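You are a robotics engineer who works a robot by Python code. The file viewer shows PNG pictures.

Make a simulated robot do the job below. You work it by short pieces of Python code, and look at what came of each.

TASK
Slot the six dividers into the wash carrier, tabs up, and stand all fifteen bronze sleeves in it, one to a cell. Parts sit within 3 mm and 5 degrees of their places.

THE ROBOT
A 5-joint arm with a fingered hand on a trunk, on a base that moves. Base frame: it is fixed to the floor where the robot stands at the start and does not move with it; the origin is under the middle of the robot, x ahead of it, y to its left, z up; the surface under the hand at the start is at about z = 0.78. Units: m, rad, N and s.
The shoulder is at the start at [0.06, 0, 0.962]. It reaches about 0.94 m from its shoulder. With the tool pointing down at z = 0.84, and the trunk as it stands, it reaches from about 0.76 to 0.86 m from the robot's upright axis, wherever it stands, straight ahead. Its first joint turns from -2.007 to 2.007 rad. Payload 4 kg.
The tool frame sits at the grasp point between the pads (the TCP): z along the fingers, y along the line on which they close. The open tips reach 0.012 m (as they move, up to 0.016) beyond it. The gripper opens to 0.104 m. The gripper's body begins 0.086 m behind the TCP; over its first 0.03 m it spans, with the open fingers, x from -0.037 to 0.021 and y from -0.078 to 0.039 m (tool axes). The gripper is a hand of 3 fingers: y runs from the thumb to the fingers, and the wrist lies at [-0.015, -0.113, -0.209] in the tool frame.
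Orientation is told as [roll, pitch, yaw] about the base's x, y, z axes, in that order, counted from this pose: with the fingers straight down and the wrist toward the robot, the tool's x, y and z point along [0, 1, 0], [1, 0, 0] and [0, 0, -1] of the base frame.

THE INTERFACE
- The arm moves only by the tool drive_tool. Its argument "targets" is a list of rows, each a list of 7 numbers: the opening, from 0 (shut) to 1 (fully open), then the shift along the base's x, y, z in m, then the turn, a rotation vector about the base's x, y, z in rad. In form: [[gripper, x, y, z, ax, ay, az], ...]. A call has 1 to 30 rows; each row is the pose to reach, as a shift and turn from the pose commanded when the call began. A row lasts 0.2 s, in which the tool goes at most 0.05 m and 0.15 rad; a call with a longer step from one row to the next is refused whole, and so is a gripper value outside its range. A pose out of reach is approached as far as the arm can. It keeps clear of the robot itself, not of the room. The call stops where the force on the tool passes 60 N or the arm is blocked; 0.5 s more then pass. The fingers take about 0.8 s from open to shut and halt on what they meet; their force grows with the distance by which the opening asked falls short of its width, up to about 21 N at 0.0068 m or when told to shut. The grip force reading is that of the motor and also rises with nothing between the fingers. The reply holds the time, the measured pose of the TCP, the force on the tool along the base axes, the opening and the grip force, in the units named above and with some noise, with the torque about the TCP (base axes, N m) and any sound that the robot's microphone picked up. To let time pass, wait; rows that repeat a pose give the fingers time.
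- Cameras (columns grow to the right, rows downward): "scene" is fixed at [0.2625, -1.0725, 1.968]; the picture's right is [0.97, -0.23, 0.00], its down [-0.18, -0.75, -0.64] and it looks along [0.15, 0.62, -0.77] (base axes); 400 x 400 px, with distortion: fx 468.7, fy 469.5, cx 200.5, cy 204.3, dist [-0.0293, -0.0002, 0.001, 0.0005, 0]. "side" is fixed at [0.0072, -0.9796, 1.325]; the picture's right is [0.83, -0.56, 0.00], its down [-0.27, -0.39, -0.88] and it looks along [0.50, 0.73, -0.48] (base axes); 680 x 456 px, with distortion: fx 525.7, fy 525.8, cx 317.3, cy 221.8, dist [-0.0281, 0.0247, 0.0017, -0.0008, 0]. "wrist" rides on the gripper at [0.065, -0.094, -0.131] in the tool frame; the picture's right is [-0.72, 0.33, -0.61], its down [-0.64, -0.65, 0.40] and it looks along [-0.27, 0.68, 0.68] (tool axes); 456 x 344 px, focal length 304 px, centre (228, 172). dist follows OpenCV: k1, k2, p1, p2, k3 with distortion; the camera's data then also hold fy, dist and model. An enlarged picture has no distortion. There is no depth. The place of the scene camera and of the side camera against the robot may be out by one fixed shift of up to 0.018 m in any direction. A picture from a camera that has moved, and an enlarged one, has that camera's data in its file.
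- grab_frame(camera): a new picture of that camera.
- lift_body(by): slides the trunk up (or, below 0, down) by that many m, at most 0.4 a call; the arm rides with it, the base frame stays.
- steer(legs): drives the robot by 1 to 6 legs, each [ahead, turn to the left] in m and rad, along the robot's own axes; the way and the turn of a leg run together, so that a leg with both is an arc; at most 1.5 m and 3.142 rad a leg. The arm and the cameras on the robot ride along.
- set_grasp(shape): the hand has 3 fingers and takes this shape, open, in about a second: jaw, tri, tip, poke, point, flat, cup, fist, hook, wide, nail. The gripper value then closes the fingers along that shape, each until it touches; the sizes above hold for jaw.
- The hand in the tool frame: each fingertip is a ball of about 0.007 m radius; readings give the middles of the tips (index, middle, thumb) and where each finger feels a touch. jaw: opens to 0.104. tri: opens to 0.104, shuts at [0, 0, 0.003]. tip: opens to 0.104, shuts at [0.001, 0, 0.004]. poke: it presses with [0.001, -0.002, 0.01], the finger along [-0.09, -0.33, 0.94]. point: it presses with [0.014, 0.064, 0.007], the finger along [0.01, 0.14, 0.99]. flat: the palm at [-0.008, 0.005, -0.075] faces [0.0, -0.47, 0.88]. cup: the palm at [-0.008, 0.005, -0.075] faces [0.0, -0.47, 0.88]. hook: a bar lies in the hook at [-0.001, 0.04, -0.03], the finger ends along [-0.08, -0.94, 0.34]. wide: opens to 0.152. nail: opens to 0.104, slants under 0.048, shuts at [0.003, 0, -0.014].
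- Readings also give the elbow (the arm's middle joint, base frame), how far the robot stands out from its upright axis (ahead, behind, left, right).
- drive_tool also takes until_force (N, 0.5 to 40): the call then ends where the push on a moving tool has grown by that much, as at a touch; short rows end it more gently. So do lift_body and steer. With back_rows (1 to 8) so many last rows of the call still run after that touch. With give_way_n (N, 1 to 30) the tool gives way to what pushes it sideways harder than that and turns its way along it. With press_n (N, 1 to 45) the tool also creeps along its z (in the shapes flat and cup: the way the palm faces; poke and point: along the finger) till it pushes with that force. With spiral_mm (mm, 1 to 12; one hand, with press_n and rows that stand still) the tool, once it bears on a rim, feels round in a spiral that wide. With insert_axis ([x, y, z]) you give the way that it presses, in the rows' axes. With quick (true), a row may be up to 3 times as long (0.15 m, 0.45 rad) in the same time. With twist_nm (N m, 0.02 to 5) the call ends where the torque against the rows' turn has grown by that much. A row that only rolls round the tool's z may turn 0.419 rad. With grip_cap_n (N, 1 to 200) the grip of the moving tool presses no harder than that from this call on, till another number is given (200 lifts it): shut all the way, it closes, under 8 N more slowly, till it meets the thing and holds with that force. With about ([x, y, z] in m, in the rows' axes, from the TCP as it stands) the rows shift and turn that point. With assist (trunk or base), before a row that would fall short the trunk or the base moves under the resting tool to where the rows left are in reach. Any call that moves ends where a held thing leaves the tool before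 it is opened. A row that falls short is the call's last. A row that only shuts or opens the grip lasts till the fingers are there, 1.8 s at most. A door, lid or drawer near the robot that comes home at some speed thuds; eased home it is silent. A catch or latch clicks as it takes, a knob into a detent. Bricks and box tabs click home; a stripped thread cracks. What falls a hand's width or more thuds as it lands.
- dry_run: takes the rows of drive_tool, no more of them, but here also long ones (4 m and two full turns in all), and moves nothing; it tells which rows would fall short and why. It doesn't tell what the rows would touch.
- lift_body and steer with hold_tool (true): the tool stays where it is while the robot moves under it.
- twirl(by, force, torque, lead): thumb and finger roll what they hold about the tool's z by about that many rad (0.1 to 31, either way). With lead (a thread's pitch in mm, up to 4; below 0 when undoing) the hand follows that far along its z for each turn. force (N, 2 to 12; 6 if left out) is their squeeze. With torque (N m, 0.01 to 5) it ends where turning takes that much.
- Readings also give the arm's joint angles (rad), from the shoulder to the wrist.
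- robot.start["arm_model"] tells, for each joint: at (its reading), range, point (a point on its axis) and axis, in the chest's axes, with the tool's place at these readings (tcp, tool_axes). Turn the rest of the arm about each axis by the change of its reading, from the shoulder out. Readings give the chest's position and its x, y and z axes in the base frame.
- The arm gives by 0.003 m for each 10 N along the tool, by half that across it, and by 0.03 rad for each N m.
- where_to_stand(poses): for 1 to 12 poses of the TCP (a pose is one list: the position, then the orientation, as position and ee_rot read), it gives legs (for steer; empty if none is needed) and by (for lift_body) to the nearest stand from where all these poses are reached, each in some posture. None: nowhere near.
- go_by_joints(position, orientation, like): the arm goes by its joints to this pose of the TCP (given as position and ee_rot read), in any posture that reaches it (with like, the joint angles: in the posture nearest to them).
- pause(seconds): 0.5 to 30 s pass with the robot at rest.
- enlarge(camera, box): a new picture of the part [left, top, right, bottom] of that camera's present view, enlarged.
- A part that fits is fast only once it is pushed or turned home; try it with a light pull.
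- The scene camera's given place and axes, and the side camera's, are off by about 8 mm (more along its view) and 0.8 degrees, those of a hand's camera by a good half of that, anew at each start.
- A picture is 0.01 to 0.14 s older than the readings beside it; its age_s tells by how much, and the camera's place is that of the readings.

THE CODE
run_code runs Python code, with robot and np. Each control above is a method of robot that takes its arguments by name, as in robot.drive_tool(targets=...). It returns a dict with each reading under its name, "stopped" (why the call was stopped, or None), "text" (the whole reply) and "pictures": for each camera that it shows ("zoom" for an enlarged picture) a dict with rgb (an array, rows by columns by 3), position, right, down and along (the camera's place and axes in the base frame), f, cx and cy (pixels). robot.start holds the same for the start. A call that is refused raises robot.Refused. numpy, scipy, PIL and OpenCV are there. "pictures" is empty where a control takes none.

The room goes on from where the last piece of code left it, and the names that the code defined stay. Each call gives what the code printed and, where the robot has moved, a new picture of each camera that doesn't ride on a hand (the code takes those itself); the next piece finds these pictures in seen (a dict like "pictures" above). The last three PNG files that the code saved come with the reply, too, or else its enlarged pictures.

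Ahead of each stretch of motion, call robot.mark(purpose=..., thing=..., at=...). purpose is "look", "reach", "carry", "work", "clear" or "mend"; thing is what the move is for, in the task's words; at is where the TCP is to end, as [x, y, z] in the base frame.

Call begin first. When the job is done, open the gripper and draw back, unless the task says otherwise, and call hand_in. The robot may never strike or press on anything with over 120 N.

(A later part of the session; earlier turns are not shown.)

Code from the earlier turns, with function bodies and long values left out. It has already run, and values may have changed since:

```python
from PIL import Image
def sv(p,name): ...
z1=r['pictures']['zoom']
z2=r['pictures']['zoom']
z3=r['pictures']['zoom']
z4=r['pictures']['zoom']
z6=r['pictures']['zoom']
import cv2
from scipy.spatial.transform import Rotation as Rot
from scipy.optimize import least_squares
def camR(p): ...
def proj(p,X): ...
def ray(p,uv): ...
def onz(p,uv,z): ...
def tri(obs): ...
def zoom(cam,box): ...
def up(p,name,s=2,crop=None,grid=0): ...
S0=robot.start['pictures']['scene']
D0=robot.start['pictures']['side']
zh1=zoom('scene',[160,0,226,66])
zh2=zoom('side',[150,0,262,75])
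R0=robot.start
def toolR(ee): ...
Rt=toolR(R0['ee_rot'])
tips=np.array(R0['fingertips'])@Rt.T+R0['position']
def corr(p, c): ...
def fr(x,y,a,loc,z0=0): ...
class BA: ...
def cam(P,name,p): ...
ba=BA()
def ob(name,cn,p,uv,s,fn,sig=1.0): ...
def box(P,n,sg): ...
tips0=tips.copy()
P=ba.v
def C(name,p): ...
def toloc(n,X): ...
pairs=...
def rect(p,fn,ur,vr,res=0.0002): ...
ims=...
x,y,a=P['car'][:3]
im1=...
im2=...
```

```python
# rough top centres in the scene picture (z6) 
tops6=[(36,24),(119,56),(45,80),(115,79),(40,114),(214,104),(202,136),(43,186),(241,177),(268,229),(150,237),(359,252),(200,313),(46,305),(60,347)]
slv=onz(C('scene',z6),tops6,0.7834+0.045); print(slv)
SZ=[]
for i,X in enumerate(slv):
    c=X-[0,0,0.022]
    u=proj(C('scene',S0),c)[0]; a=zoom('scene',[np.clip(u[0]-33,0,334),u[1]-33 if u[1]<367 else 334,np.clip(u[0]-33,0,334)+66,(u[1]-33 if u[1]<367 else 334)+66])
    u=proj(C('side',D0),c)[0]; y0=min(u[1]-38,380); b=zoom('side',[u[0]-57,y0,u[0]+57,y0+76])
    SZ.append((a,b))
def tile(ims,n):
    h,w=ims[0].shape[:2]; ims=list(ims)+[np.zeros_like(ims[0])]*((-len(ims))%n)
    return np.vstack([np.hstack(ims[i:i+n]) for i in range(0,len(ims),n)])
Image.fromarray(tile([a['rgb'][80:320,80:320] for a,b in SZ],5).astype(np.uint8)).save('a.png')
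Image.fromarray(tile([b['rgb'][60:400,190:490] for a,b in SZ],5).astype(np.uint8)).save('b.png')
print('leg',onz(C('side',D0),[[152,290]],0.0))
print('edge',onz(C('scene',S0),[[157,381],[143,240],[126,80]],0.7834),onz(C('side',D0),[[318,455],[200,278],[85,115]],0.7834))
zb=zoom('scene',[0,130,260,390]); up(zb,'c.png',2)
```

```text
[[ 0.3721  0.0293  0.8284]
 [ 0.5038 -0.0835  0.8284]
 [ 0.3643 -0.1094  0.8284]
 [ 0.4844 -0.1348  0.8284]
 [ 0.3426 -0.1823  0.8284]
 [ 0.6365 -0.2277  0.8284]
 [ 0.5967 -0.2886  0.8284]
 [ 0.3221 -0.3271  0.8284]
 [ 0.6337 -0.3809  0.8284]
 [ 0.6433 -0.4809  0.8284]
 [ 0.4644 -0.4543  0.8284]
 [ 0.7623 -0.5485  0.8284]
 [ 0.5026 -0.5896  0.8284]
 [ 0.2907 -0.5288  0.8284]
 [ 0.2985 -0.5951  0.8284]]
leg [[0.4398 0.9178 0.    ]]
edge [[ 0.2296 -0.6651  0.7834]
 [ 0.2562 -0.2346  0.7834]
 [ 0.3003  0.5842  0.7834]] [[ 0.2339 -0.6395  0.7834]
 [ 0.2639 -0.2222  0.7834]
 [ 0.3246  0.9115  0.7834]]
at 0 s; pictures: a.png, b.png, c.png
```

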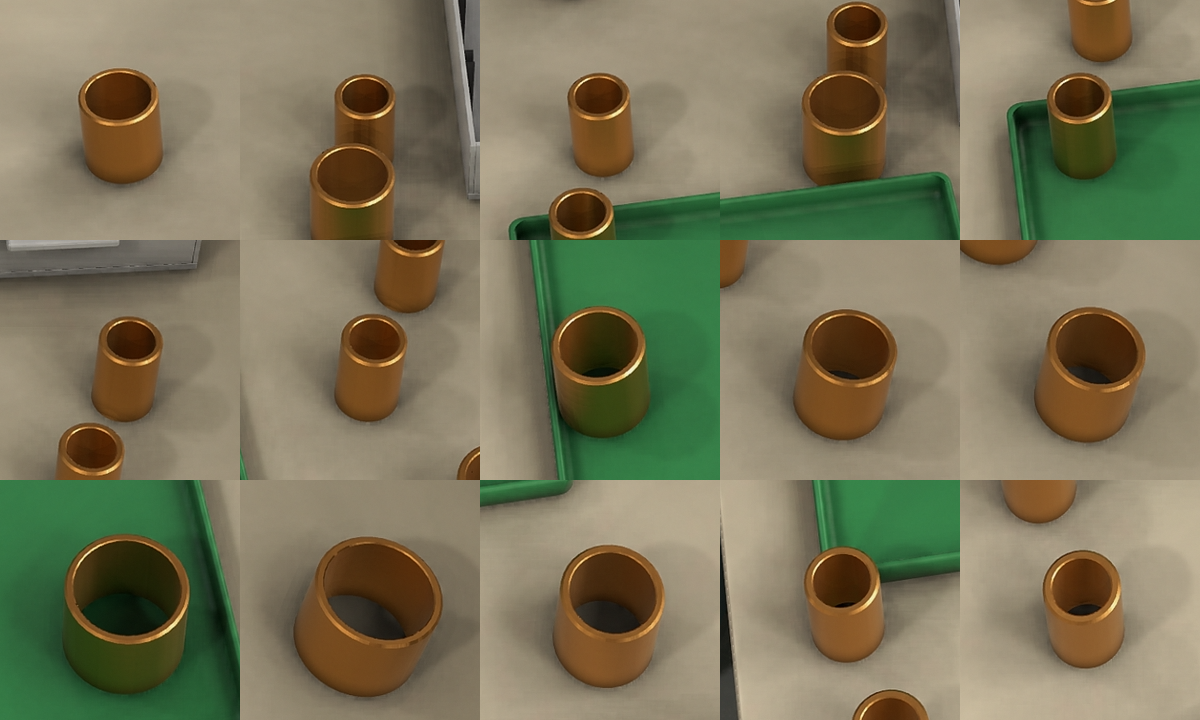

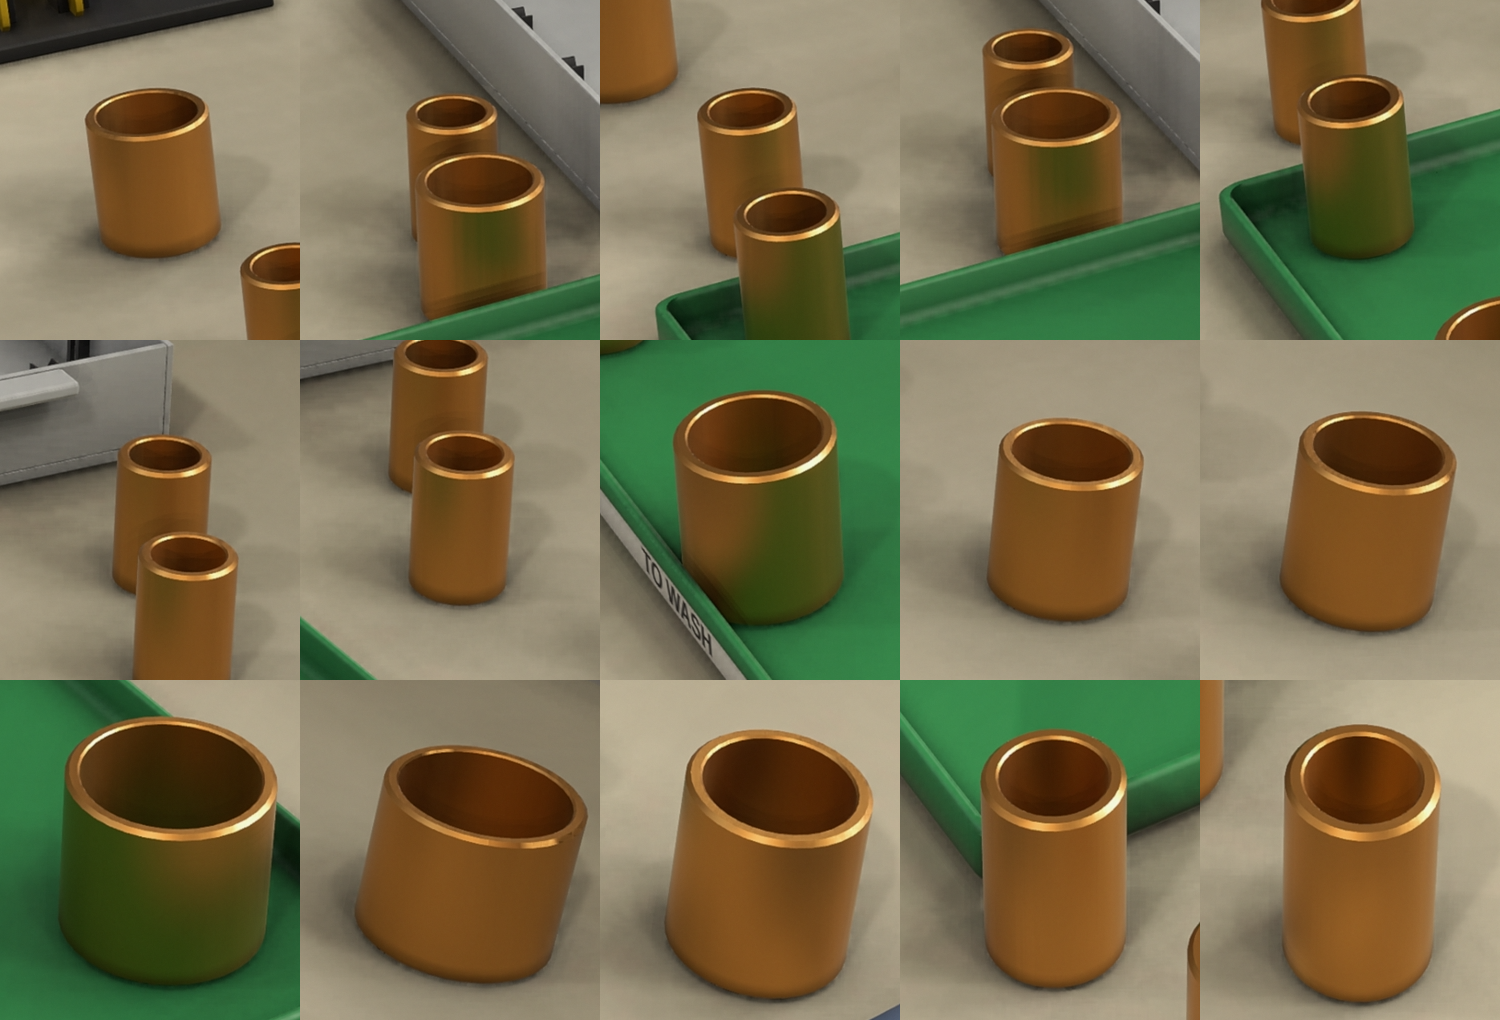

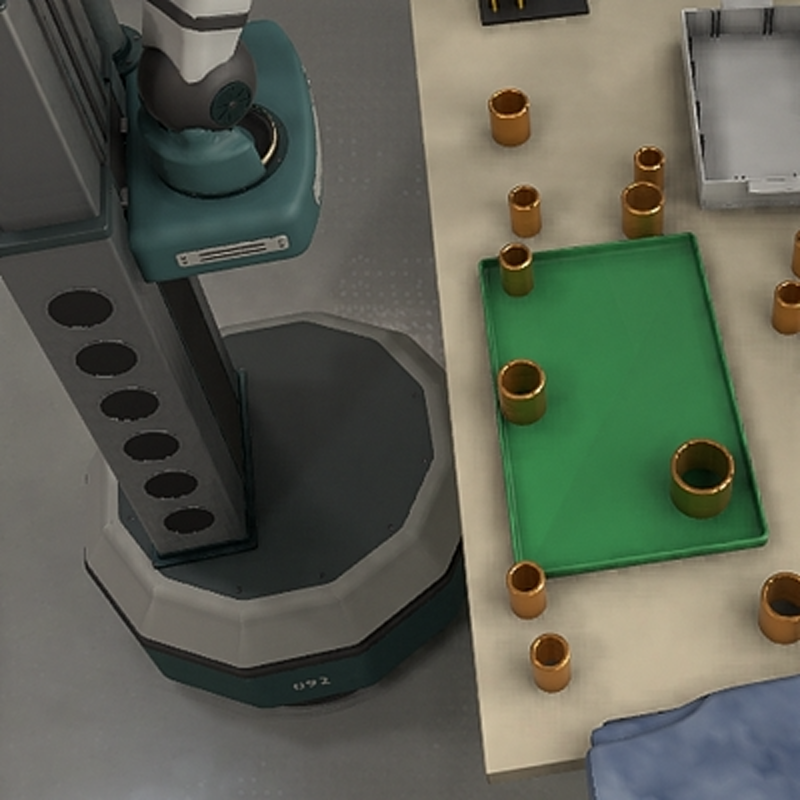

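```python
from scipy.ndimage import map_coordinates, gaussian_filter
def samp(im,uv):
    return np.stack([map_coordinates(im[:,:,k],[uv[...,1]-.5,uv[...,0]-.5],order=1,mode='nearest') for k in range(im.shape[2])],-1)
def cyl_pts(p,x,y,zt,R,h,ch=0.001,n=24):
    # outline of a cylinder: far top arc, two sides, near bottom arc
    o=np.array(p['position']); d=np.array([x,y])-o[:2]; D=np.linalg.norm(d); a0=np.arctan2(d[1],d[0]); s=np.arccos(min(R/D,0.99))
    t=np.linspace(-1.25,1.25,n); top=np.c_[x+(R-ch*.5)*np.cos(a0+t),y+(R-ch*.5)*np.sin(a0+t),np.full(n,zt-ch*.3)]
    bot=np.c_[x-(R-ch*.5)*np.cos(a0+t),y-(R-ch*.5)*np.sin(a0+t),np.full(n,zt-h+ch*.3)]
    zz=np.linspace(zt-h+.006,zt-.003,n//2)
    sides=[np.c_[np.full(n//2,x+R*np.cos(a0+np.pi+k*s)),np.full(n//2,y+R*np.sin(a0+np.pi+k*s)),zz] for k in(-1,1)]
    return [top,bot]+sides
def snap(im,uv,nrm,k):
    t=np.arange(-k,k+.01,.25); pr=samp(im,uv[:,None,:]+t[None,:,None]*nrm[:,None,:])
    g=np.linalg.norm(pr[:,4:]-pr[:,:-4],axis=2); tt=t[2:-2]
    g=g*np.exp(-0.5*(tt/(k*1.0))**2); j=g.argmax(1); return uv+tt[j][:,None]*nrm,g.max(1)
def nrms(uv):
    tg=np.gradient(uv,axis=0); tg/=np.linalg.norm(tg,axis=1)[:,None]; return np.c_[-tg[:,1],tg[:,0]]
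def chroma(p):
    im=gaussian_filter(np.asarray(p['rgb']).astype(float),(0.8,0.8,0))+8
    s=im.sum(2,keepdims=True); return np.concatenate([im/s*600,s/8],2)
def fitcyl(p,x,y,zt,R,h,ks=(12,8,5,3,3),free=(0,1,3,4)):
    im=chroma(p); v=np.array([x,y,zt,R,h]); free=list(free)
    for k in ks:
        cs=[proj(p,c) for c in cyl_pts(p,*v)]; N=np.vstack([nrms(c) for c in cs]); E,g=snap(im,np.vstack(cs),N,k)
        def f(w):
            u=v.copy();u[free]=w; return ((proj(p,np.vstack(cyl_pts(p,*u)))-E)*N).sum(1)*np.minimum(g/np.median(g),1)
        r=least_squares(f,v[free],loss='cauchy',f_scale=max(k/5,.5),x_scale=0.001); v[free]=r.x
    return v,np.median(np.abs(r.fun))
def drawpts(p,curves,col=(0,255,255),im=None,s=1):
    im=np.asarray(p['rgb']).astype(np.uint8).copy() if im is None else im
    if s!=1 and im.shape[0]==p['rgb'].shape[0]: im=cv2.resize(im,None,fx=s,fy=s,interpolation=cv2.INTER_CUBIC)
    for c in curves: cv2.polylines(im,[((proj(p,c)*s-.5)*16).astype(np.int32)],False,col,1,cv2.LINE_AA,4)
    return im
size=list('MSSMSSSMMMLLMSS'); Rg={'S':0.0145,'M':0.0198,'L':0.025}
fits=[];ia=[];ib=[]
for i,(a,b) in enumerate(SZ):
    pa,pb=C('scene',a),C('side',b)
    va,ea=fitcyl(pa,slv[i,0],slv[i,1],0.7834+0.047,Rg[size[i]],0.047)
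    vb,eb=fitcyl(pb,va[0],va[1],0.7834+0.047,va[3],0.047,ks=(22,14,8,5,3,3))
    fits.append((va,vb)); print(i,size[i],va*1000,round(ea,2),vb*1000,round(eb,2))
    ia.append(drawpts(pa,cyl_pts(pa,*va))[80:320,80:320]); ib.append(drawpts(pb,cyl_pts(pb,*vb))[60:400,190:490])
Image.fromarray(tile(ia,5)).save('a.png');Image.fromarray(tile(ib,5)).save('b.png')
```

```text
0 M [371.2288  23.2428 830.4     21.7932  44.9258] 0.22 [371.9653  28.8067 830.4     21.897   49.3051] 0.19
1 S [502.5545 -90.7655 830.4     15.8368  23.1965] 0.28 [501.7958 -89.3659 830.4     15.8593  50.2313] 0.21
2 S [ 363.7468 -115.0504  830.4      15.838    44.4026] 0.24 [ 362.787  -113.5193  830.4      16.0216   46.7002] 0.21
3 M [ 483.6515 -142.5944  830.4      21.753    42.3166] 0.44 [ 482.4596 -141.6787  830.4      21.856    46.5437] 0.31
4 S [ 341.406  -190.0034  830.4      16.5376   42.6192] 0.24 [ 343.2379 -184.0484  830.4      16.4686   46.6608] 0.26
5 S [ 636.0271 -235.0162  830.4      15.8922   44.2443] 0.24 [ 634.7231 -234.2578  830.4      15.946    38.3137] 0.38
6 S [ 596.554  -296.4174  830.4      15.8867   43.9752] 0.24 [ 595.1554 -295.3213  830.4      16.0038   46.483 ] 0.23
7 M [ 321.4515 -331.3682  830.4      22.6828   48.0676] 0.2 [ 324.505  -326.7495  830.4      22.5206   49.2024] 0.24
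8 M [ 632.6839 -384.2626  830.4      19.7266   54.1741] 0.29 [ 630.496  -388.866   830.4      21.8647   46.3958] 0.23
9 M [ 642.6378 -485.4613  830.4      20.0216   54.5828] 0.29 [ 639.7942 -489.6275  830.4      21.9028   46.4101] 0.23
10 L [ 464.5102 -459.1569  830.4      28.4888   48.5383] 0.23 [ 465.3118 -459.0043  830.4      28.3887   46.0626] 0.3
11 L [ 762.7804 -552.2453  830.4      25.8031   54.8717] 0.33 [ 758.8716 -556.2889  830.4      27.8075   46.5333] 0.24
12 M [ 502.7459 -596.2038  830.4      22.1276   49.4986] 0.23 [ 499.301  -597.856   830.4      21.9111   45.9047] 0.21
13 S [ 290.2639 -530.6384  830.4      16.2704   49.3692] 0.25 [ 289.8326 -530.1983  830.4      16.4438   48.5079] 0.26
14 S [ 298.1764 -599.3066  830.4      16.193    49.4192] 0.23 [ 297.7861 -598.8952  830.4      16.209    49.0056] 0.23
at 0 s; pictures: a.png, b.png
```

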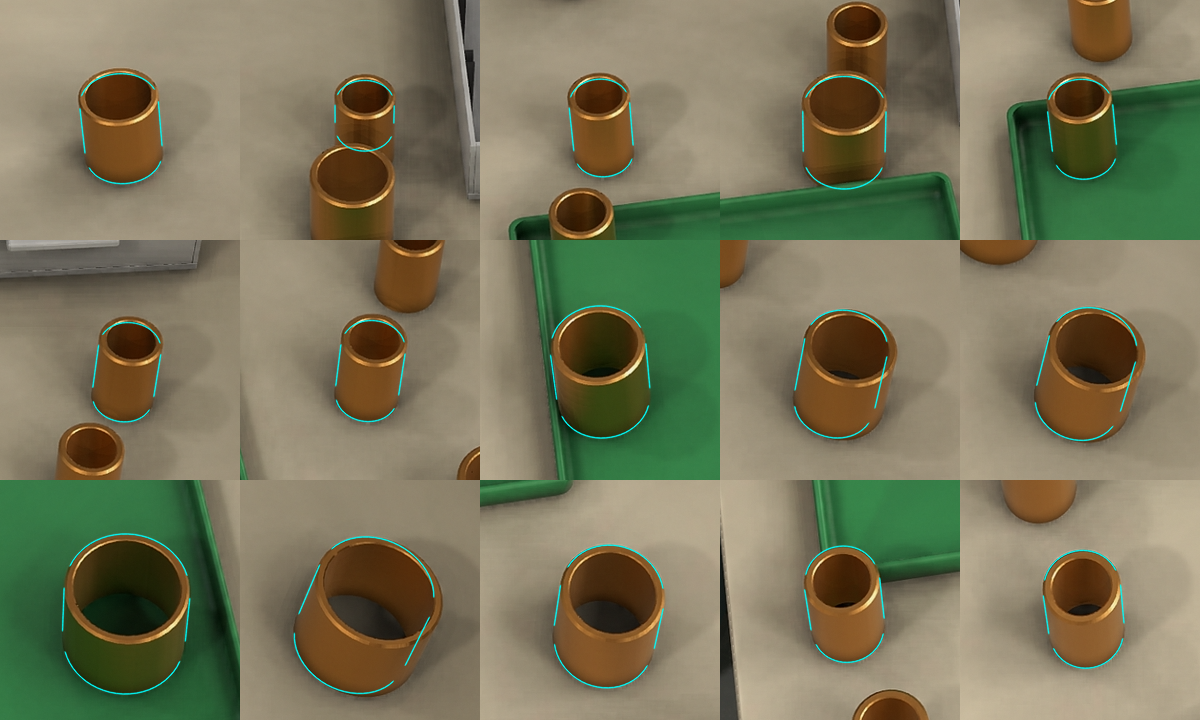

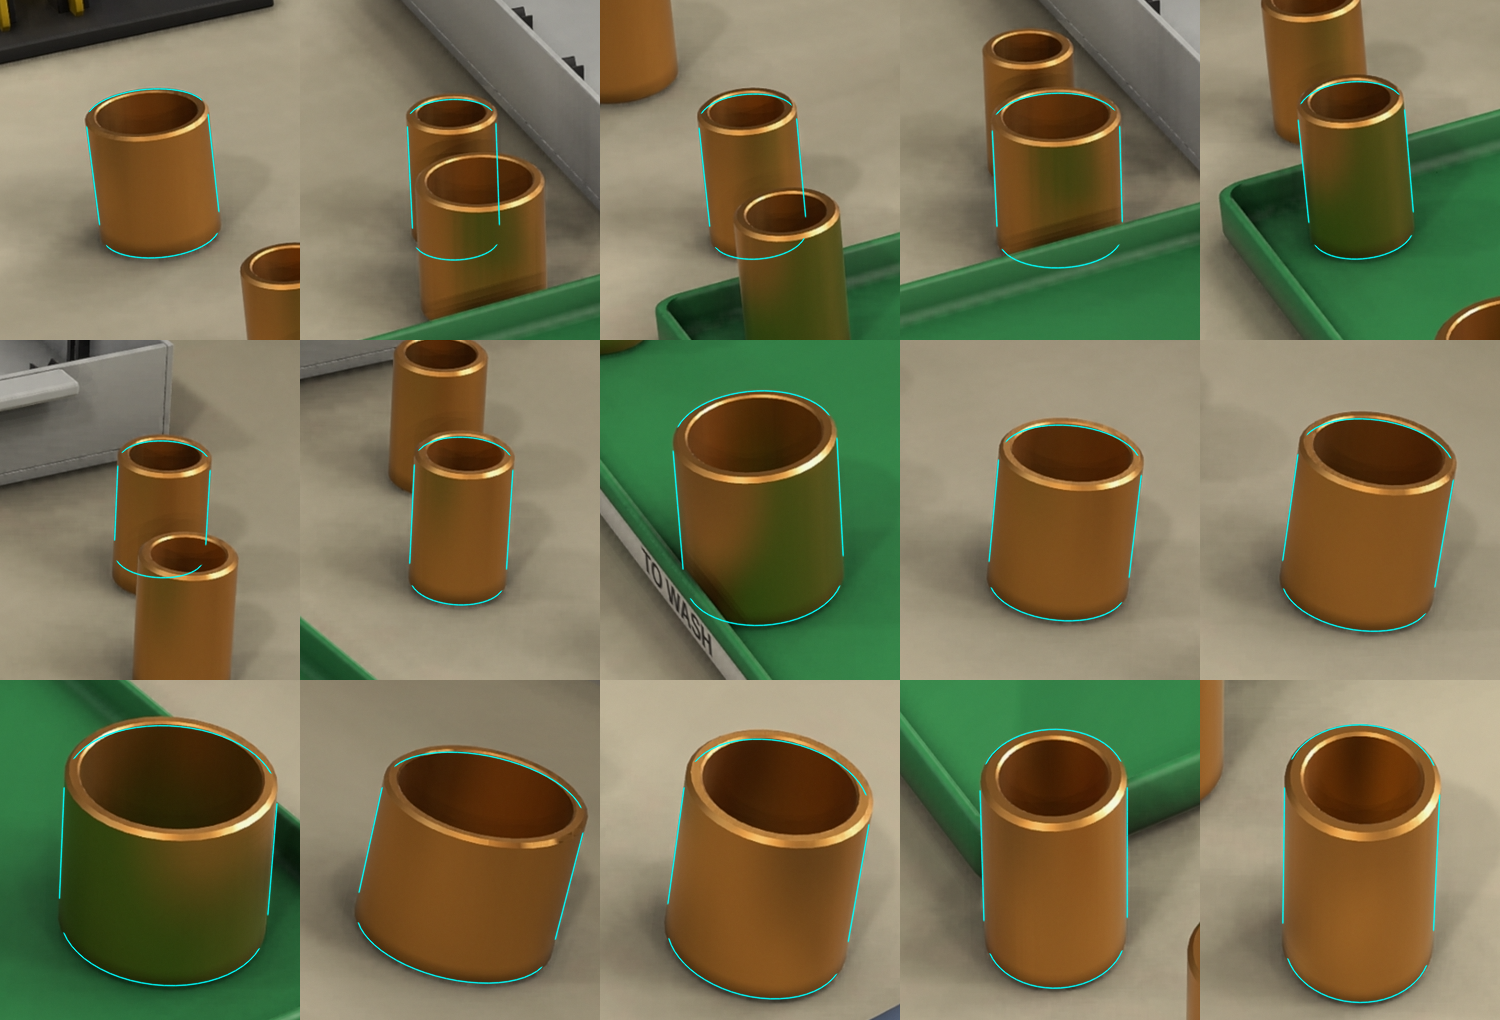

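```python
def chroma(p):
    im=gaussian_filter(np.asarray(p['rgb']).astype(float),(0.8,0.8,0))+8
    s=im.sum(2,keepdims=True); ch=im/s*600
    # distance-like channels: blue share (clipped) and red minus green (clipped)
    return np.stack([np.clip(ch[:,:,2],105,170),np.clip(ch[:,:,0]-ch[:,:,1],-120,20)*0.4],2)
Rg={'S':0.016,'M':0.022,'L':0.028}; ontray=[4,7,10]
ia=[];ib=[];fits2=[]
for i,(a,b) in enumerate(SZ):
    pa,pb=C('scene',a),C('side',b); zt=0.7834+0.05+(0.003 if i in ontray else 0)
    x0,y0=onz(C('scene',z6),[tops6[i]],zt)[0,:2]
    va,ea=fitcyl(pa,x0,y0,zt,Rg[size[i]],0.05,free=(0,1))
    vb,eb=fitcyl(pb,va[0],va[1],zt,va[3],0.05,ks=(14,8,5,3,3),free=(0,1))
    fits2.append((va,vb)); print(i,size[i],va[:2]*1000,round(ea,2),vb[:2]*1000,round(eb,2))
    ia.append(drawpts(pa,cyl_pts(pa,*va))[80:320,80:320]); ib.append(drawpts(pb,cyl_pts(pb,*vb))[60:400,190:490])
Image.fromarray(tile(ia,5)).save('a.png');Image.fromarray(tile(ib,5)).save('b.png')

AM=robot.start['arm_model']; JI=[0,1,3,5,6]
q_at=np.array(AM['at'])[JI]; PT=np.array(AM['point'])[JI]; AX=np.array(AM['axis'])[JI]; AX/=np.linalg.norm(AX,axis=1)[:,None]; RNG=np.array(AM['range'])[JI]
u,s_,vt=np.linalg.svd(np.array(AM['tool_axes']).T); RT0=u@vt; TCP0=np.array(AM['tcp'])
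def fk_chest(q,full=False):
    Rm=np.eye(3);t=np.zeros(3);pts=[]
    for i in range(5):
        pts.append(Rm@PT[i]+t)
        Ri=Rot.from_rotvec(AX[i]*(q[i]-q_at[i])).as_matrix(); t=Rm@(PT[i]-Ri@PT[i])+t; Rm=Rm@Ri
    return (Rm@TCP0+t,Rm@RT0,pts) if full else (Rm@TCP0+t,Rm@RT0)
p_,R_,pts_=fk_chest(np.zeros(5),True); print(p_,R_.T,np.array(pts_))
p_,R_,pts_=fk_chest(np.array([0,0,np.pi/2,0,0]),True); print(p_,R_.T,np.array(pts_))
```

```text
0 M [371.3945  24.8898] 0.42 [370.4332  24.5384] 0.4
1 S [503.0004 -89.5094] 0.01 [501.0103 -91.1805] 0.05
2 S [ 363.8687 -113.2586] 0.31 [ 362.0812 -115.2918] 0.22
3 M [ 484.0532 -141.2087] 0.23 [ 480.6616 -144.6343] 0.54
4 S [ 341.4066 -190.0082] 0.4 [ 341.4183 -188.5848] 0.24
5 S [ 636.7182 -233.4023] 0.25 [ 633.7488 -235.4374] 0.23
6 S [ 597.3277 -294.7032] 0.25 [ 595.6644 -294.7392] 0.22
7 M [ 321.2666 -334.6372] 0.44 [ 320.7811 -334.2445] 0.48
8 M [ 632.9164 -388.1659] 0.33 [ 631.2198 -388.2179] 0.43
9 M [ 642.4521 -488.9228] 0.27 [ 640.4606 -489.1109] 0.49
10 L [ 463.6363 -462.0159] 0.26 [ 463.1004 -461.507 ] 0.5
11 L [ 761.9259 -555.8532] 0.26 [ 759.621  -555.8555] 0.6
12 M [ 502.1445 -597.3565] 0.22 [ 500.2726 -597.1304] 0.51
13 S [ 290.1896 -531.8877] 0.25 [ 288.3508 -532.3642] 0.56
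14 S [ 298.1241 -600.4403] 0.21 [ 296.4629 -600.6052] 0.4
[0.0952 0.0148 0.9295] [[-0.0001  1.      0.0001]
 [-0.7986 -0.0001  0.6018]
 [ 0.6018 -0.0001  0.7986]] [[ 0.06   -0.0001 -0.0999]
 [ 0.06   -0.0002  0.0001]
 [ 0.0973 -0.0002  0.3394]
 [ 0.0599 -0.0003  0.6941]
 [ 0.0599 -0.0002  0.764 ]]
[0.6874 0.015  0.3416] [[-0.0001  1.      0.0001]
 [ 0.6018 -0.      0.7986]
 [ 0.7986  0.0002 -0.6018]] [[ 0.06   -0.0001 -0.0999]
 [ 0.06   -0.0002  0.0001]
 [ 0.0973 -0.0002  0.3394]
 [ 0.452  -0.0002  0.3769]
 [ 0.522  -0.0001  0.3768]]
at 0 s; pictures: a.png, b.png
```

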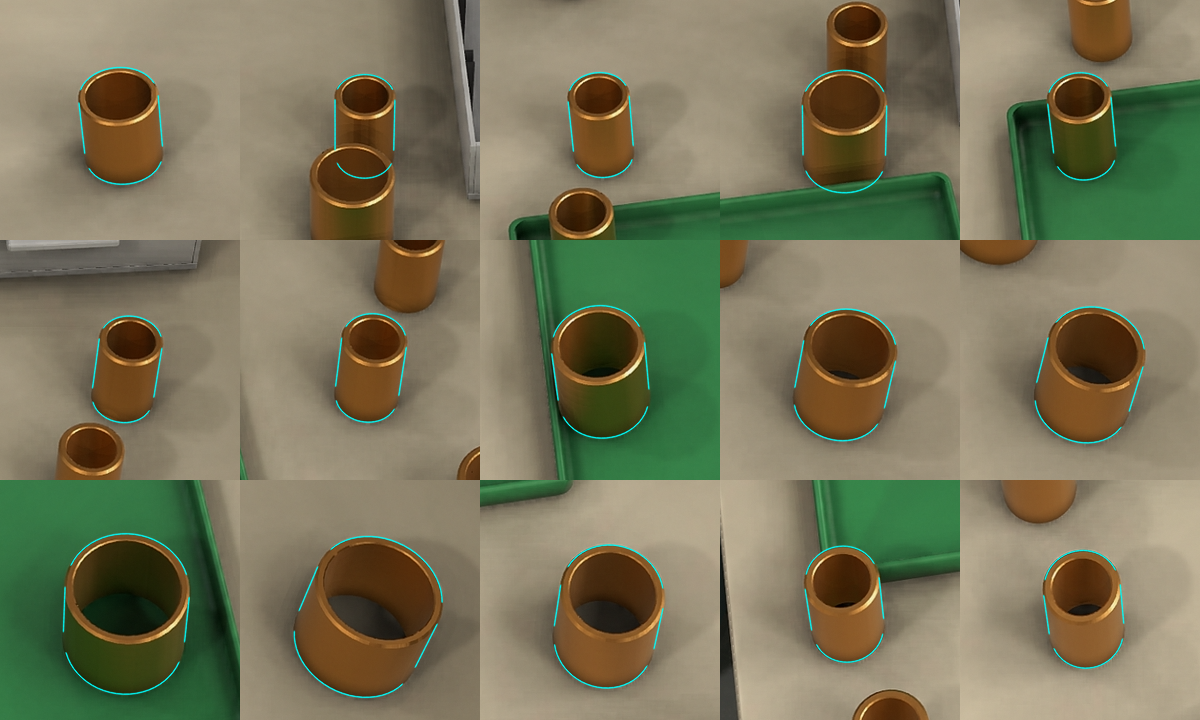

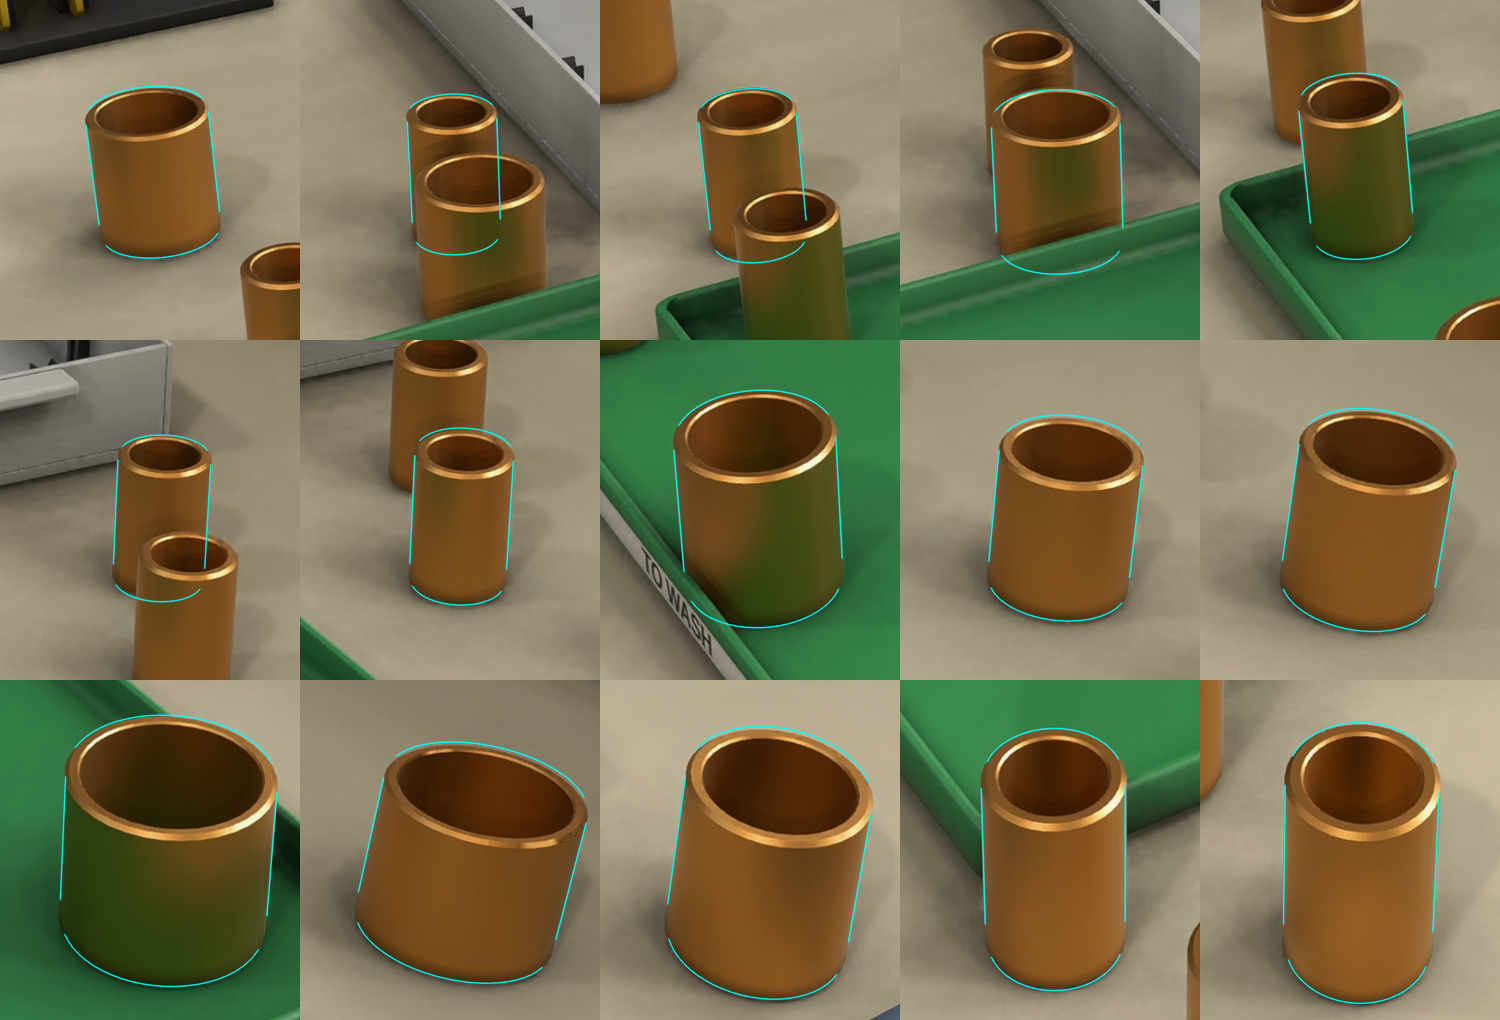

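```python
za=zoom('side',[0,60,360,301]); up(za,'a.png',2)
zb2=zoom('side',[0,256,300,456]); up(zb2,'b.png',2)
zc=zoom('scene',[0,0,300,300]); up(zc,'c.png',3)
```

```text
at 0 s; pictures: a.png, b.png, c.png
```

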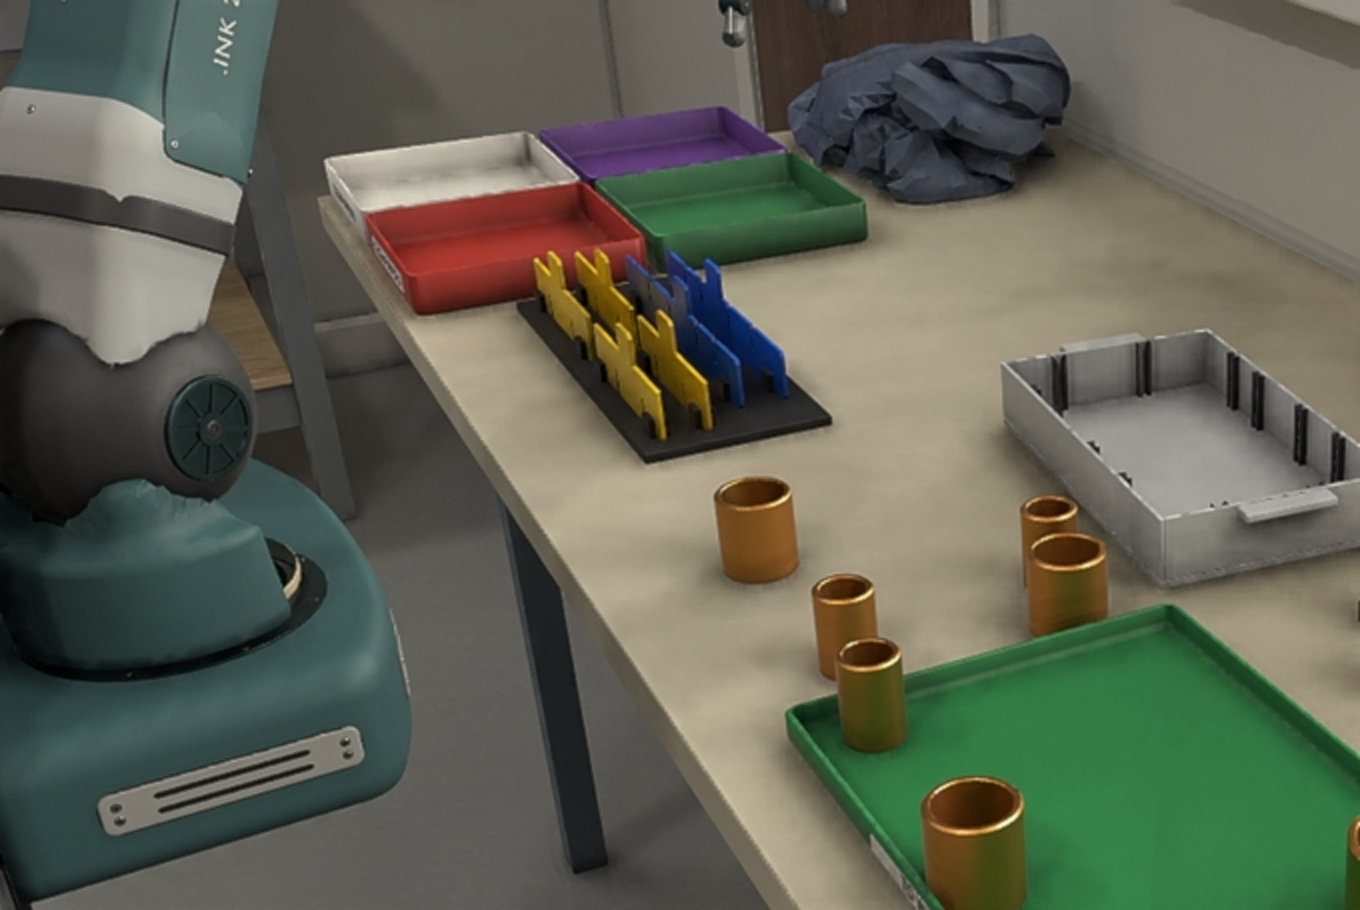

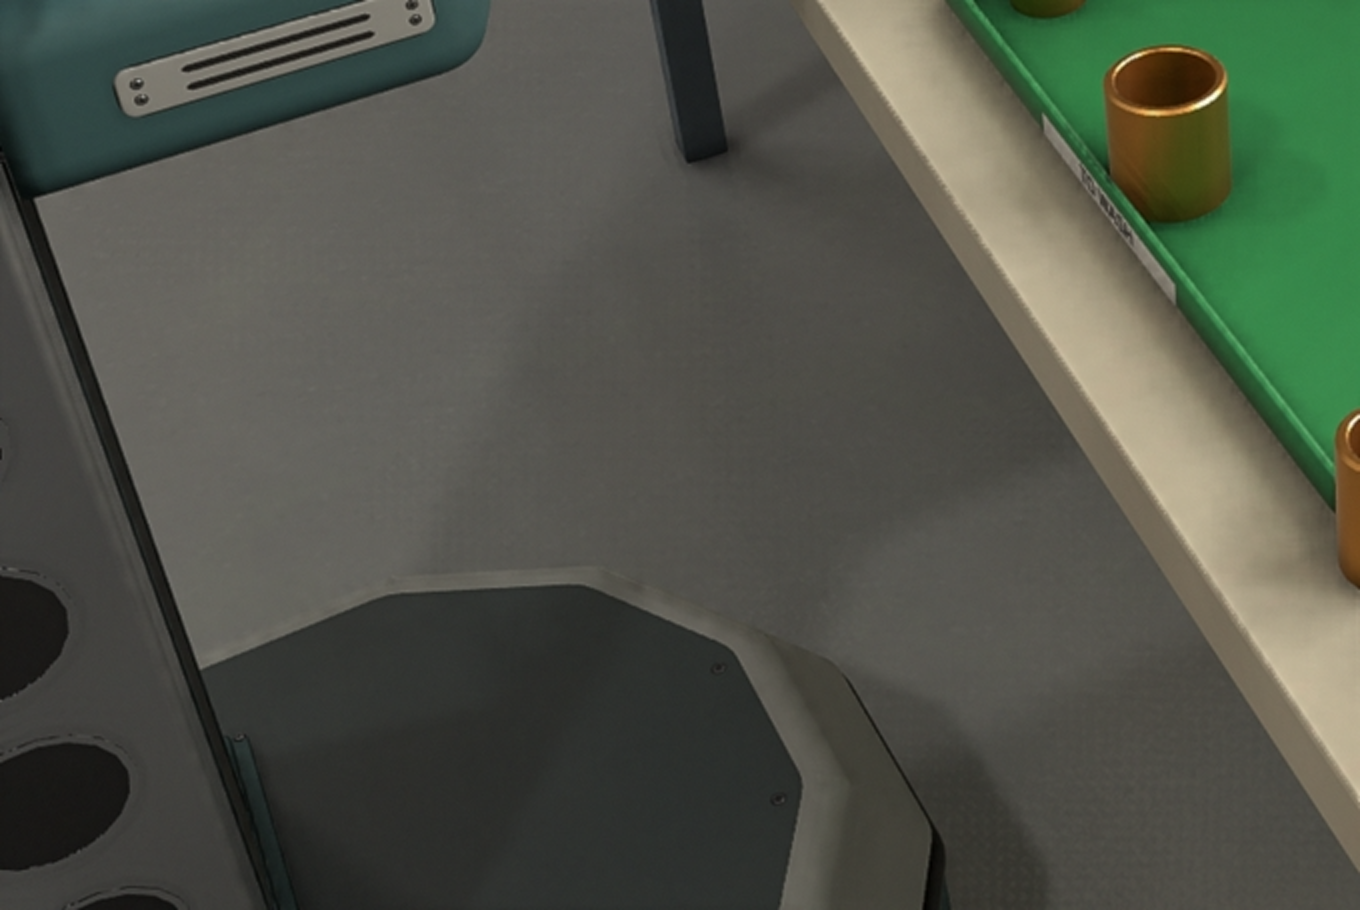

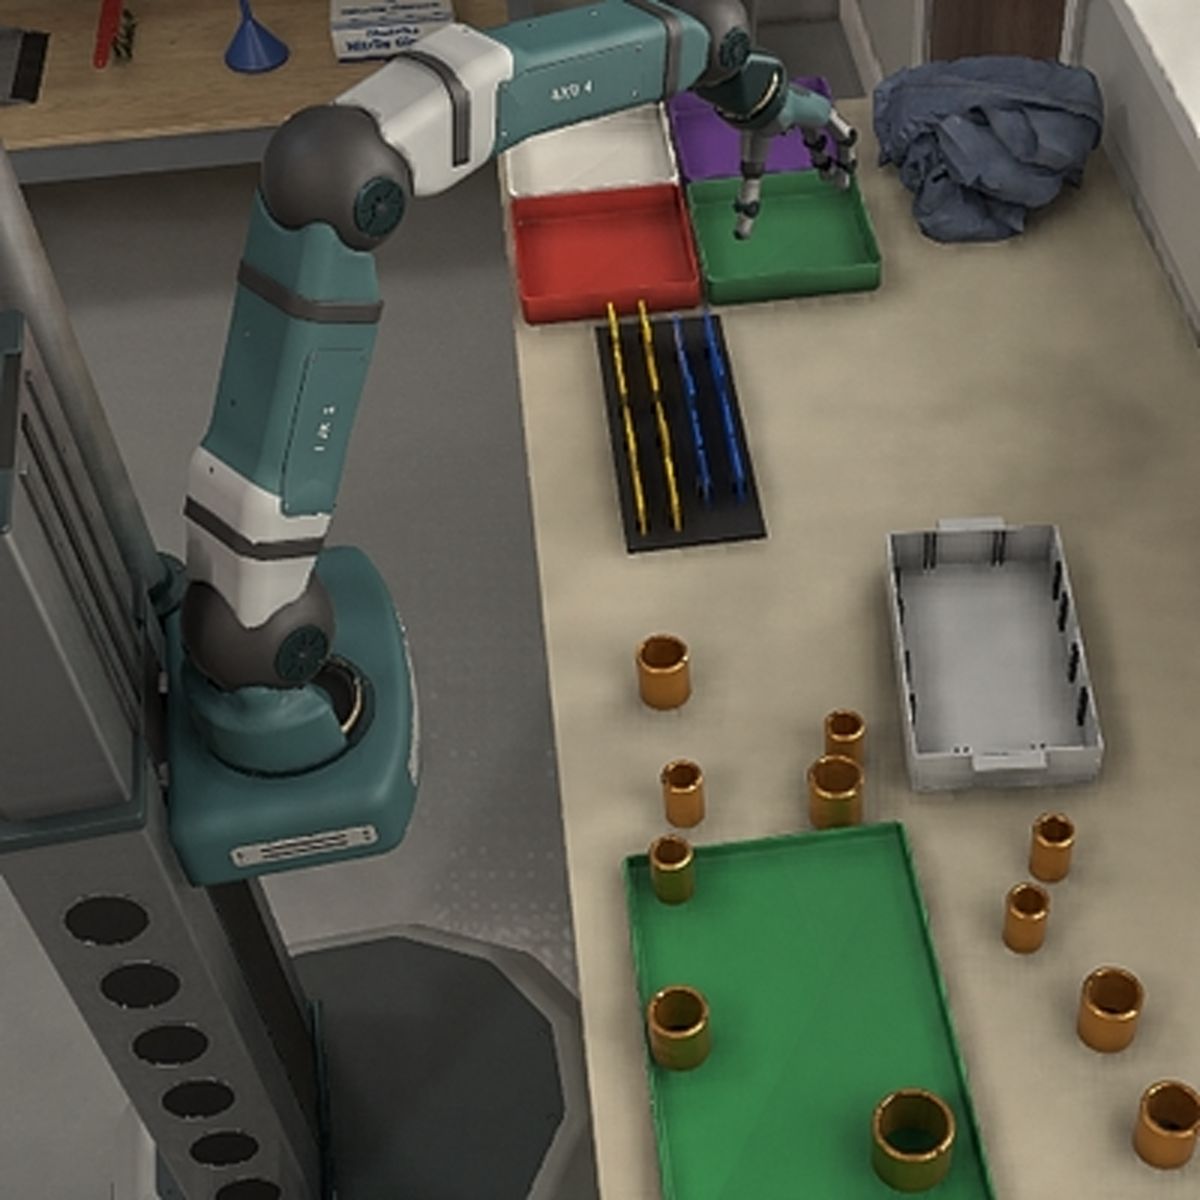

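```python
pa=C('side',za); pc=C('scene',zc); pb=C('side',zb2)
print('far corner',onz(pa,np.array([[318,197],[787,131]])/2,0.7834))
print('leg',onz(pa,np.array([[575,873],[609,865],[567,857]])/2,0), onz(pb,np.array([[688,163],[728,153]])/2,0))
print('shelf leg',onz(pa,np.array([[335,520],[357,517]])/2,0))
print('near corner',onz(C('scene',zb),np.array([[487,774],[588,763]])/2,0.7834))
print('chest bottom corner',tri([(pc,np.array([193,885])/3),(pa,np.array([28,897])/2)]), tri([(pc,np.array([395,845])/3),(pa,np.array([392,790])/2)]))
print('base verts',tri([(pc,np.array([395,936])/3),(pb,np.array([388,594])/2)]),tri([(pc,np.array([495,962])/3),(pb,np.array([583,585])/2)]))
print('base outer',onz(C('scene',zb),np.array([[85,555],[143,634],[255,667],[372,636],[452,560]])/2,0.25))
print('wall',onz(C('scene',S0),[[290,60],[332,140],[392,270]],0.7834))
print('sill',tri([(C('scene',S0),[333,103]),(C('side',D0),[412,72])]))
```

```text
far corner [[0.3299 0.955  0.7834]
 [0.7817 0.9246 0.7834]]
leg [[ 0.4348  0.9124  0.    ]
 [ 0.4716  0.9058 -0.    ]
 [ 0.4374  0.9477  0.    ]] [[0.4337 0.9093 0.    ]
 [0.47   0.9037 0.    ]]
shelf leg [[0.4312 2.0121 0.    ]
 [0.4617 2.0041 0.    ]]
near corner [[ 0.231  -0.6698  0.7834]
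 [ 0.3125 -0.6792  0.7834]]
chest bottom corner (array([-0.0296, -0.1026,  0.7903]), [np.float64(0.000610086684812132), np.float64(0.0006100866848121687)]) (array([ 0.1287, -0.0892,  0.7801]), [np.float64(0.0002352770191976454), np.float64(0.00023527701919762216)])
base verts (array([0.0601, 0.2134, 0.2622]), [np.float64(0.0006452209165937696), np.float64(0.0006452209165937007)]) (array([0.162 , 0.1628, 0.2524]), [np.float64(0.0034501373743293746), np.float64(0.0034501373743293156)])
base outer [[-0.2501 -0.0908  0.25  ]
 [-0.1772 -0.2183  0.25  ]
 [-0.0421 -0.2928  0.25  ]
 [ 0.1037 -0.2847  0.25  ]
 [ 0.2167 -0.2042  0.25  ]]
wall [[ 1.0106  0.5635  0.7834]
 [ 0.9899  0.0503  0.7834]
 [ 0.9462 -0.5018  0.7834]]
sill (array([ 0.9063, -0.041 ,  1.0324]), [np.float64(0.006936784488848567), np.float64(0.0069367844888482836)])
at 0 s; pictures: none, as the robot has not moved
```

```python
import time
t0=time.time()
rs=[robot.grab_frame(camera='wrist') for i in range(6)]
print(time.time()-t0, rs[0].keys()); print(rs[0]['text'])
for r in rs: print(r.get('position'),r.get('ee_rot'),r.get('joint angles'),r.get('chest position'),r['pictures']['wrist']['position'],r['pictures']['wrist']['along'])
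```

```text
2.5067155361175537 dict_keys(['stopped', 'text', 'taken', 'pictures'])
taken
None None None None [0.4451 0.3724 1.1507] [ 0.7116  0.1734 -0.6808]
None None None None [0.4451 0.3724 1.1507] [ 0.7116  0.1734 -0.6808]
None None None None [0.4451 0.3724 1.1507] [ 0.7116  0.1734 -0.6808]
None None None None [0.4451 0.3724 1.1507] [ 0.7116  0.1734 -0.6808]
None None None None [0.4451 0.3724 1.1507] [ 0.7116  0.1734 -0.6808]
None None None None [0.4451 0.3724 1.1507] [ 0.7116  0.1734 -0.6808]
at 0 s; pictures: none, as the robot has not moved
```

```python
def Rz(a): return Rot.from_rotvec([0,0,a]).as_matrix()
def Ry(a): return Rot.from_rotvec([0,a,0]).as_matrix()
def Rx(a): return Rot.from_rotvec([a,0,0]).as_matrix()
p_,RZ0,pts_=fk_chest(np.zeros(5),True)
s37,c37=0.6018,0.79864
RZ0=np.array([[0,1,0],[-c37,0,s37],[s37,0,c37]]).T; u,_,vt=np.linalg.svd(RZ0); RZ0=u@vt
UA=np.array([0.0373,0,0.3393]); FA=np.array([-0.0374,0,0.3547]); HA=np.array([0.0353,0.015,0.2354])
A_T=RZ0.T@[0,0,1]; W_T=-RZ0.T@HA
def fk(q,base,full=False):
    # base = x,y,heading,chest z
    R1=Rz(base[2]-q[0]); S=np.array([base[0]+0.06*np.cos(base[2]),base[1]+0.06*np.sin(base[2]),base[3]])
    E=S+R1@Ry(q[1])@UA; W=E+R1@Ry(q[1]+q[2])@FA; Rw=R1@Ry(q[1]+q[2]+q[3])@Rz(q[4])
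    return (W+Rw@HA,Rw@RZ0,S,E,W) if full else (W+Rw@HA,Rw@RZ0)
def wrap(a): return (a+np.pi)%(2*np.pi)-np.pi
def ik(p,R,base):
    S=np.array([base[0]+0.06*np.cos(base[2]),base[1]+0.06*np.sin(base[2]),base[3]])
    W=np.array(p)+R@W_T-S; psi=np.arctan2(W[1],W[0]); a=Rz(-psi)@R@A_T
    pit=np.arctan2(a[0],a[2])%(2*np.pi); out=np.arcsin(a[1])
    M=Ry(-pit)@Rz(-psi)@R@RZ0.T; roll=np.arctan2(M[1,0]-M[0,1],M[0,0]+M[1,1])
    r=np.hypot(W[0],W[1]); d=np.hypot(r,W[2]); l1,l2=np.linalg.norm(UA),np.linalg.norm(FA); o1,o2=np.arctan2(UA[0],UA[2]),np.arctan2(FA[0],FA[2])
    ce=(d*d-l1*l1-l2*l2)/(2*l1*l2); e=np.arccos(np.clip(ce,-1,1))
    t1=np.arctan2(r,W[2])-np.arctan2(l2*np.sin(e),l1+l2*np.cos(e)); q2=t1-o1; q4=e+o1-o2
    q=np.array([wrap(base[2]-psi),q2,q4,pit-q2-q4,roll])
    return q,out,ce<1
def margin(q): return np.minimum(q-RNG[:,0],RNG[:,1]-q).min()
print(fk(q_at,[0,0,0,0.962])[0],TCP0,ik(*fk(q_at,[0,0,0,0.962]),[0,0,0,0.962]),q_at)
def gripR(naz,th):
    # tool y horizontal at azimuth naz, tool tilted by th about its y
    return Rz(naz)@np.array([[0,1,0],[1,0,0],[0,0,-1.]]).T@Ry(th)
def stand_line(p,R,flip=False):
    a=R@A_T; psi=np.arctan2(a[1],a[0])+(np.pi if flip else 0); return (np.array(p)+R@W_T)[:2],wrap(psi)
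def stand(p,R,xs,h,flip=False):
    W,psi=stand_line(p,R,flip); t=(W[0]-xs)/np.cos(psi); S=W-t*np.array([np.cos(psi),np.sin(psi)])
    return np.array([S[0]-0.06*np.cos(h),S[1]-0.06*np.sin(h),h])
def L(n,loc): 
    x,y,a=ba.v[n][:3]; return fr(x,y,a,loc,ba.v['z0'][0])[0]
ra,ca=ba.v['rack'][2],ba.v['car'][2]; d2r=np.pi/180
plan=[('B2pick',L('rack',[.0475,.012,.057]),ra,0,0.05,-90,False),('B2place',L('car',[.0255,.0125,.055]),ca,0,0.05,-90,False),
('B1pick',L('rack',[.016,-.012,.057]),ra+np.pi,12,0.05,-90,True),('B1pick',L('rack',[.016,-.012,.057]),ra+np.pi,-12,0.05,-90,True),('B1place',L('car',[-.037,.0125,.055]),ca,12,0.05,-90,False),('B1place',L('car',[-.037,.0125,.055]),ca,-12,0.05,-90,False),
('Y1pick',L('rack',[-.0475,-.091,.057]),ra,50,0.03,-62,False),('row2',L('car',[-.006,-.0185,.055]),ca-np.pi/2,50,0.15,-90,False),
('Y2pick',L('rack',[-.016,-.078,.057]),ra,-38,0.08,-90,False),('row3',L('car',[-.006,.0435,.055]),ca+np.pi/2,-38,0.06,-62,False),
('Y4pick',L('rack',[-.016,.077,.057]),ra,50,0.03,-62,False),('row1',L('car',[-.006,-.0695,.055]),ca-np.pi/2,50,0.15,-90,False),
('Y3pick',L('rack',[-.0475,.089,.057]),ra,-38,0.08,-90,False),('row4',L('car',[-.006,.0825,.055]),ca+np.pi/2,-38,0.06,-62,False)]
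for n,p,naz,th,xs,h,fl in plan:
    R=gripR(naz,th*d2r); b=stand(p,R,xs,h*d2r,fl); q,out,ok=ik(p,R,[*b,1.08]); q2,_,ok2=ik(p+[0,0,.1],R,[*b,1.08])
    print(n,th,'psi %.0f'%(stand_line(p,R,fl)[1]/d2r),'base',b[:2],'q',q,ok,ok2,'marg %.2f %.2f'%(margin(q),margin(q2)),'legs %.2f %.2f'%(np.hypot(*(b[:2]-[.335,-.63])),np.hypot(*(b[:2]-[.435,.91]))),'cam z %.3f'%(p+R@[.065,-.094,-.131])[2])
```

```text
[0.5597 0.373  1.0194] [0.5596 0.373  0.0576] (array([-0.6164,  0.362 ,  1.4195,  0.7144,  0.0134]), np.float64(-4.772146093533615e-17), np.True_) [-0.6165  0.362   1.4195  0.7144  0.0134]
B2pick 0 psi -4 base [0.05   0.4553] q [-1.5084  0.4316  2.3767 -0.3125 -0.    ] True True marg 0.19 0.21 legs 1.12 0.60 cam z 0.971
B2place 0 psi -9 base [0.05   0.1456] q [-1.4069  0.7726  1.6772  0.046   0.    ] True True marg 0.55 0.55 legs 0.83 0.86 cam z 0.969
B1pick 12 psi 12 base [0.05   0.3617] q [-1.7776  0.8218  1.5989  1.3951 -2.8021] True True marg 0.18 0.18 legs 1.03 0.67 cam z 0.982
B1pick -12 psi -19 base [0.05   0.5638] q [-1.2392  0.8388  1.5411  1.436   2.8021] True True marg 0.20 0.20 legs 1.23 0.52 cam z 0.955
B1place 12 psi 6 base [ 0.05   -0.0183] q [-1.6761  0.649   1.9659 -0.1475  0.3395] True True marg 0.28 0.28 legs 0.67 1.00 cam z 0.980
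B1place -12 psi -25 base [0.05   0.3258] q [-1.1377  0.7447  1.7398 -0.0172 -0.3395] True True marg 0.82 0.82 legs 1.00 0.70 cam z 0.953
Y1pick 50 psi 42 base [ 0.0018 -0.035 ] q [-1.8133  0.7076  2.348  -0.9458  1.1032] True True marg 0.14 0.14 legs 0.68 1.04 cam z 0.974
row2 50 psi -54 base [0.15   0.6391] q [-0.6298  1.0875  1.3388 -0.3164  1.1032] True True marg 1.23 1.17 legs 1.28 0.39 cam z 0.972
Y2pick -38 psi -43 base [0.08   0.6994] q [-0.8234  0.5391  2.3783 -0.6659 -0.9144] True True marg 0.19 0.17 legs 1.35 0.41 cam z 0.904
row3 -38 psi 41 base [ 0.0318 -0.4085] q [-1.804   1.0562  1.2218 -0.0265 -0.9144] True True marg 0.15 0.15 legs 0.38 1.38 cam z 0.902
Y4pick 50 psi 42 base [0.0018 0.0931] q [-1.8133  0.7548  2.1687 -0.8135  1.1032] True True marg 0.14 0.14 legs 0.80 0.92 cam z 0.974
row1 50 psi -54 base [0.15   0.5774] q [-0.6298  1.0551  1.4112 -0.3564  1.1032] True True marg 1.15 1.09 legs 1.22 0.44 cam z 0.972
Y3pick -38 psi -43 base [0.08   0.8485] q [-0.8234  0.5082  2.4684 -0.7251 -0.9144] True True marg 0.10 0.08 legs 1.50 0.36 cam z 0.904
row4 -38 psi 41 base [ 0.0318 -0.3756] q [-1.804   1.081   1.1705 -0.     -0.9144] True True marg 0.15 0.15 legs 0.40 1.35 cam z 0.902
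at 0 s; pictures: none, as the robot has not moved
```

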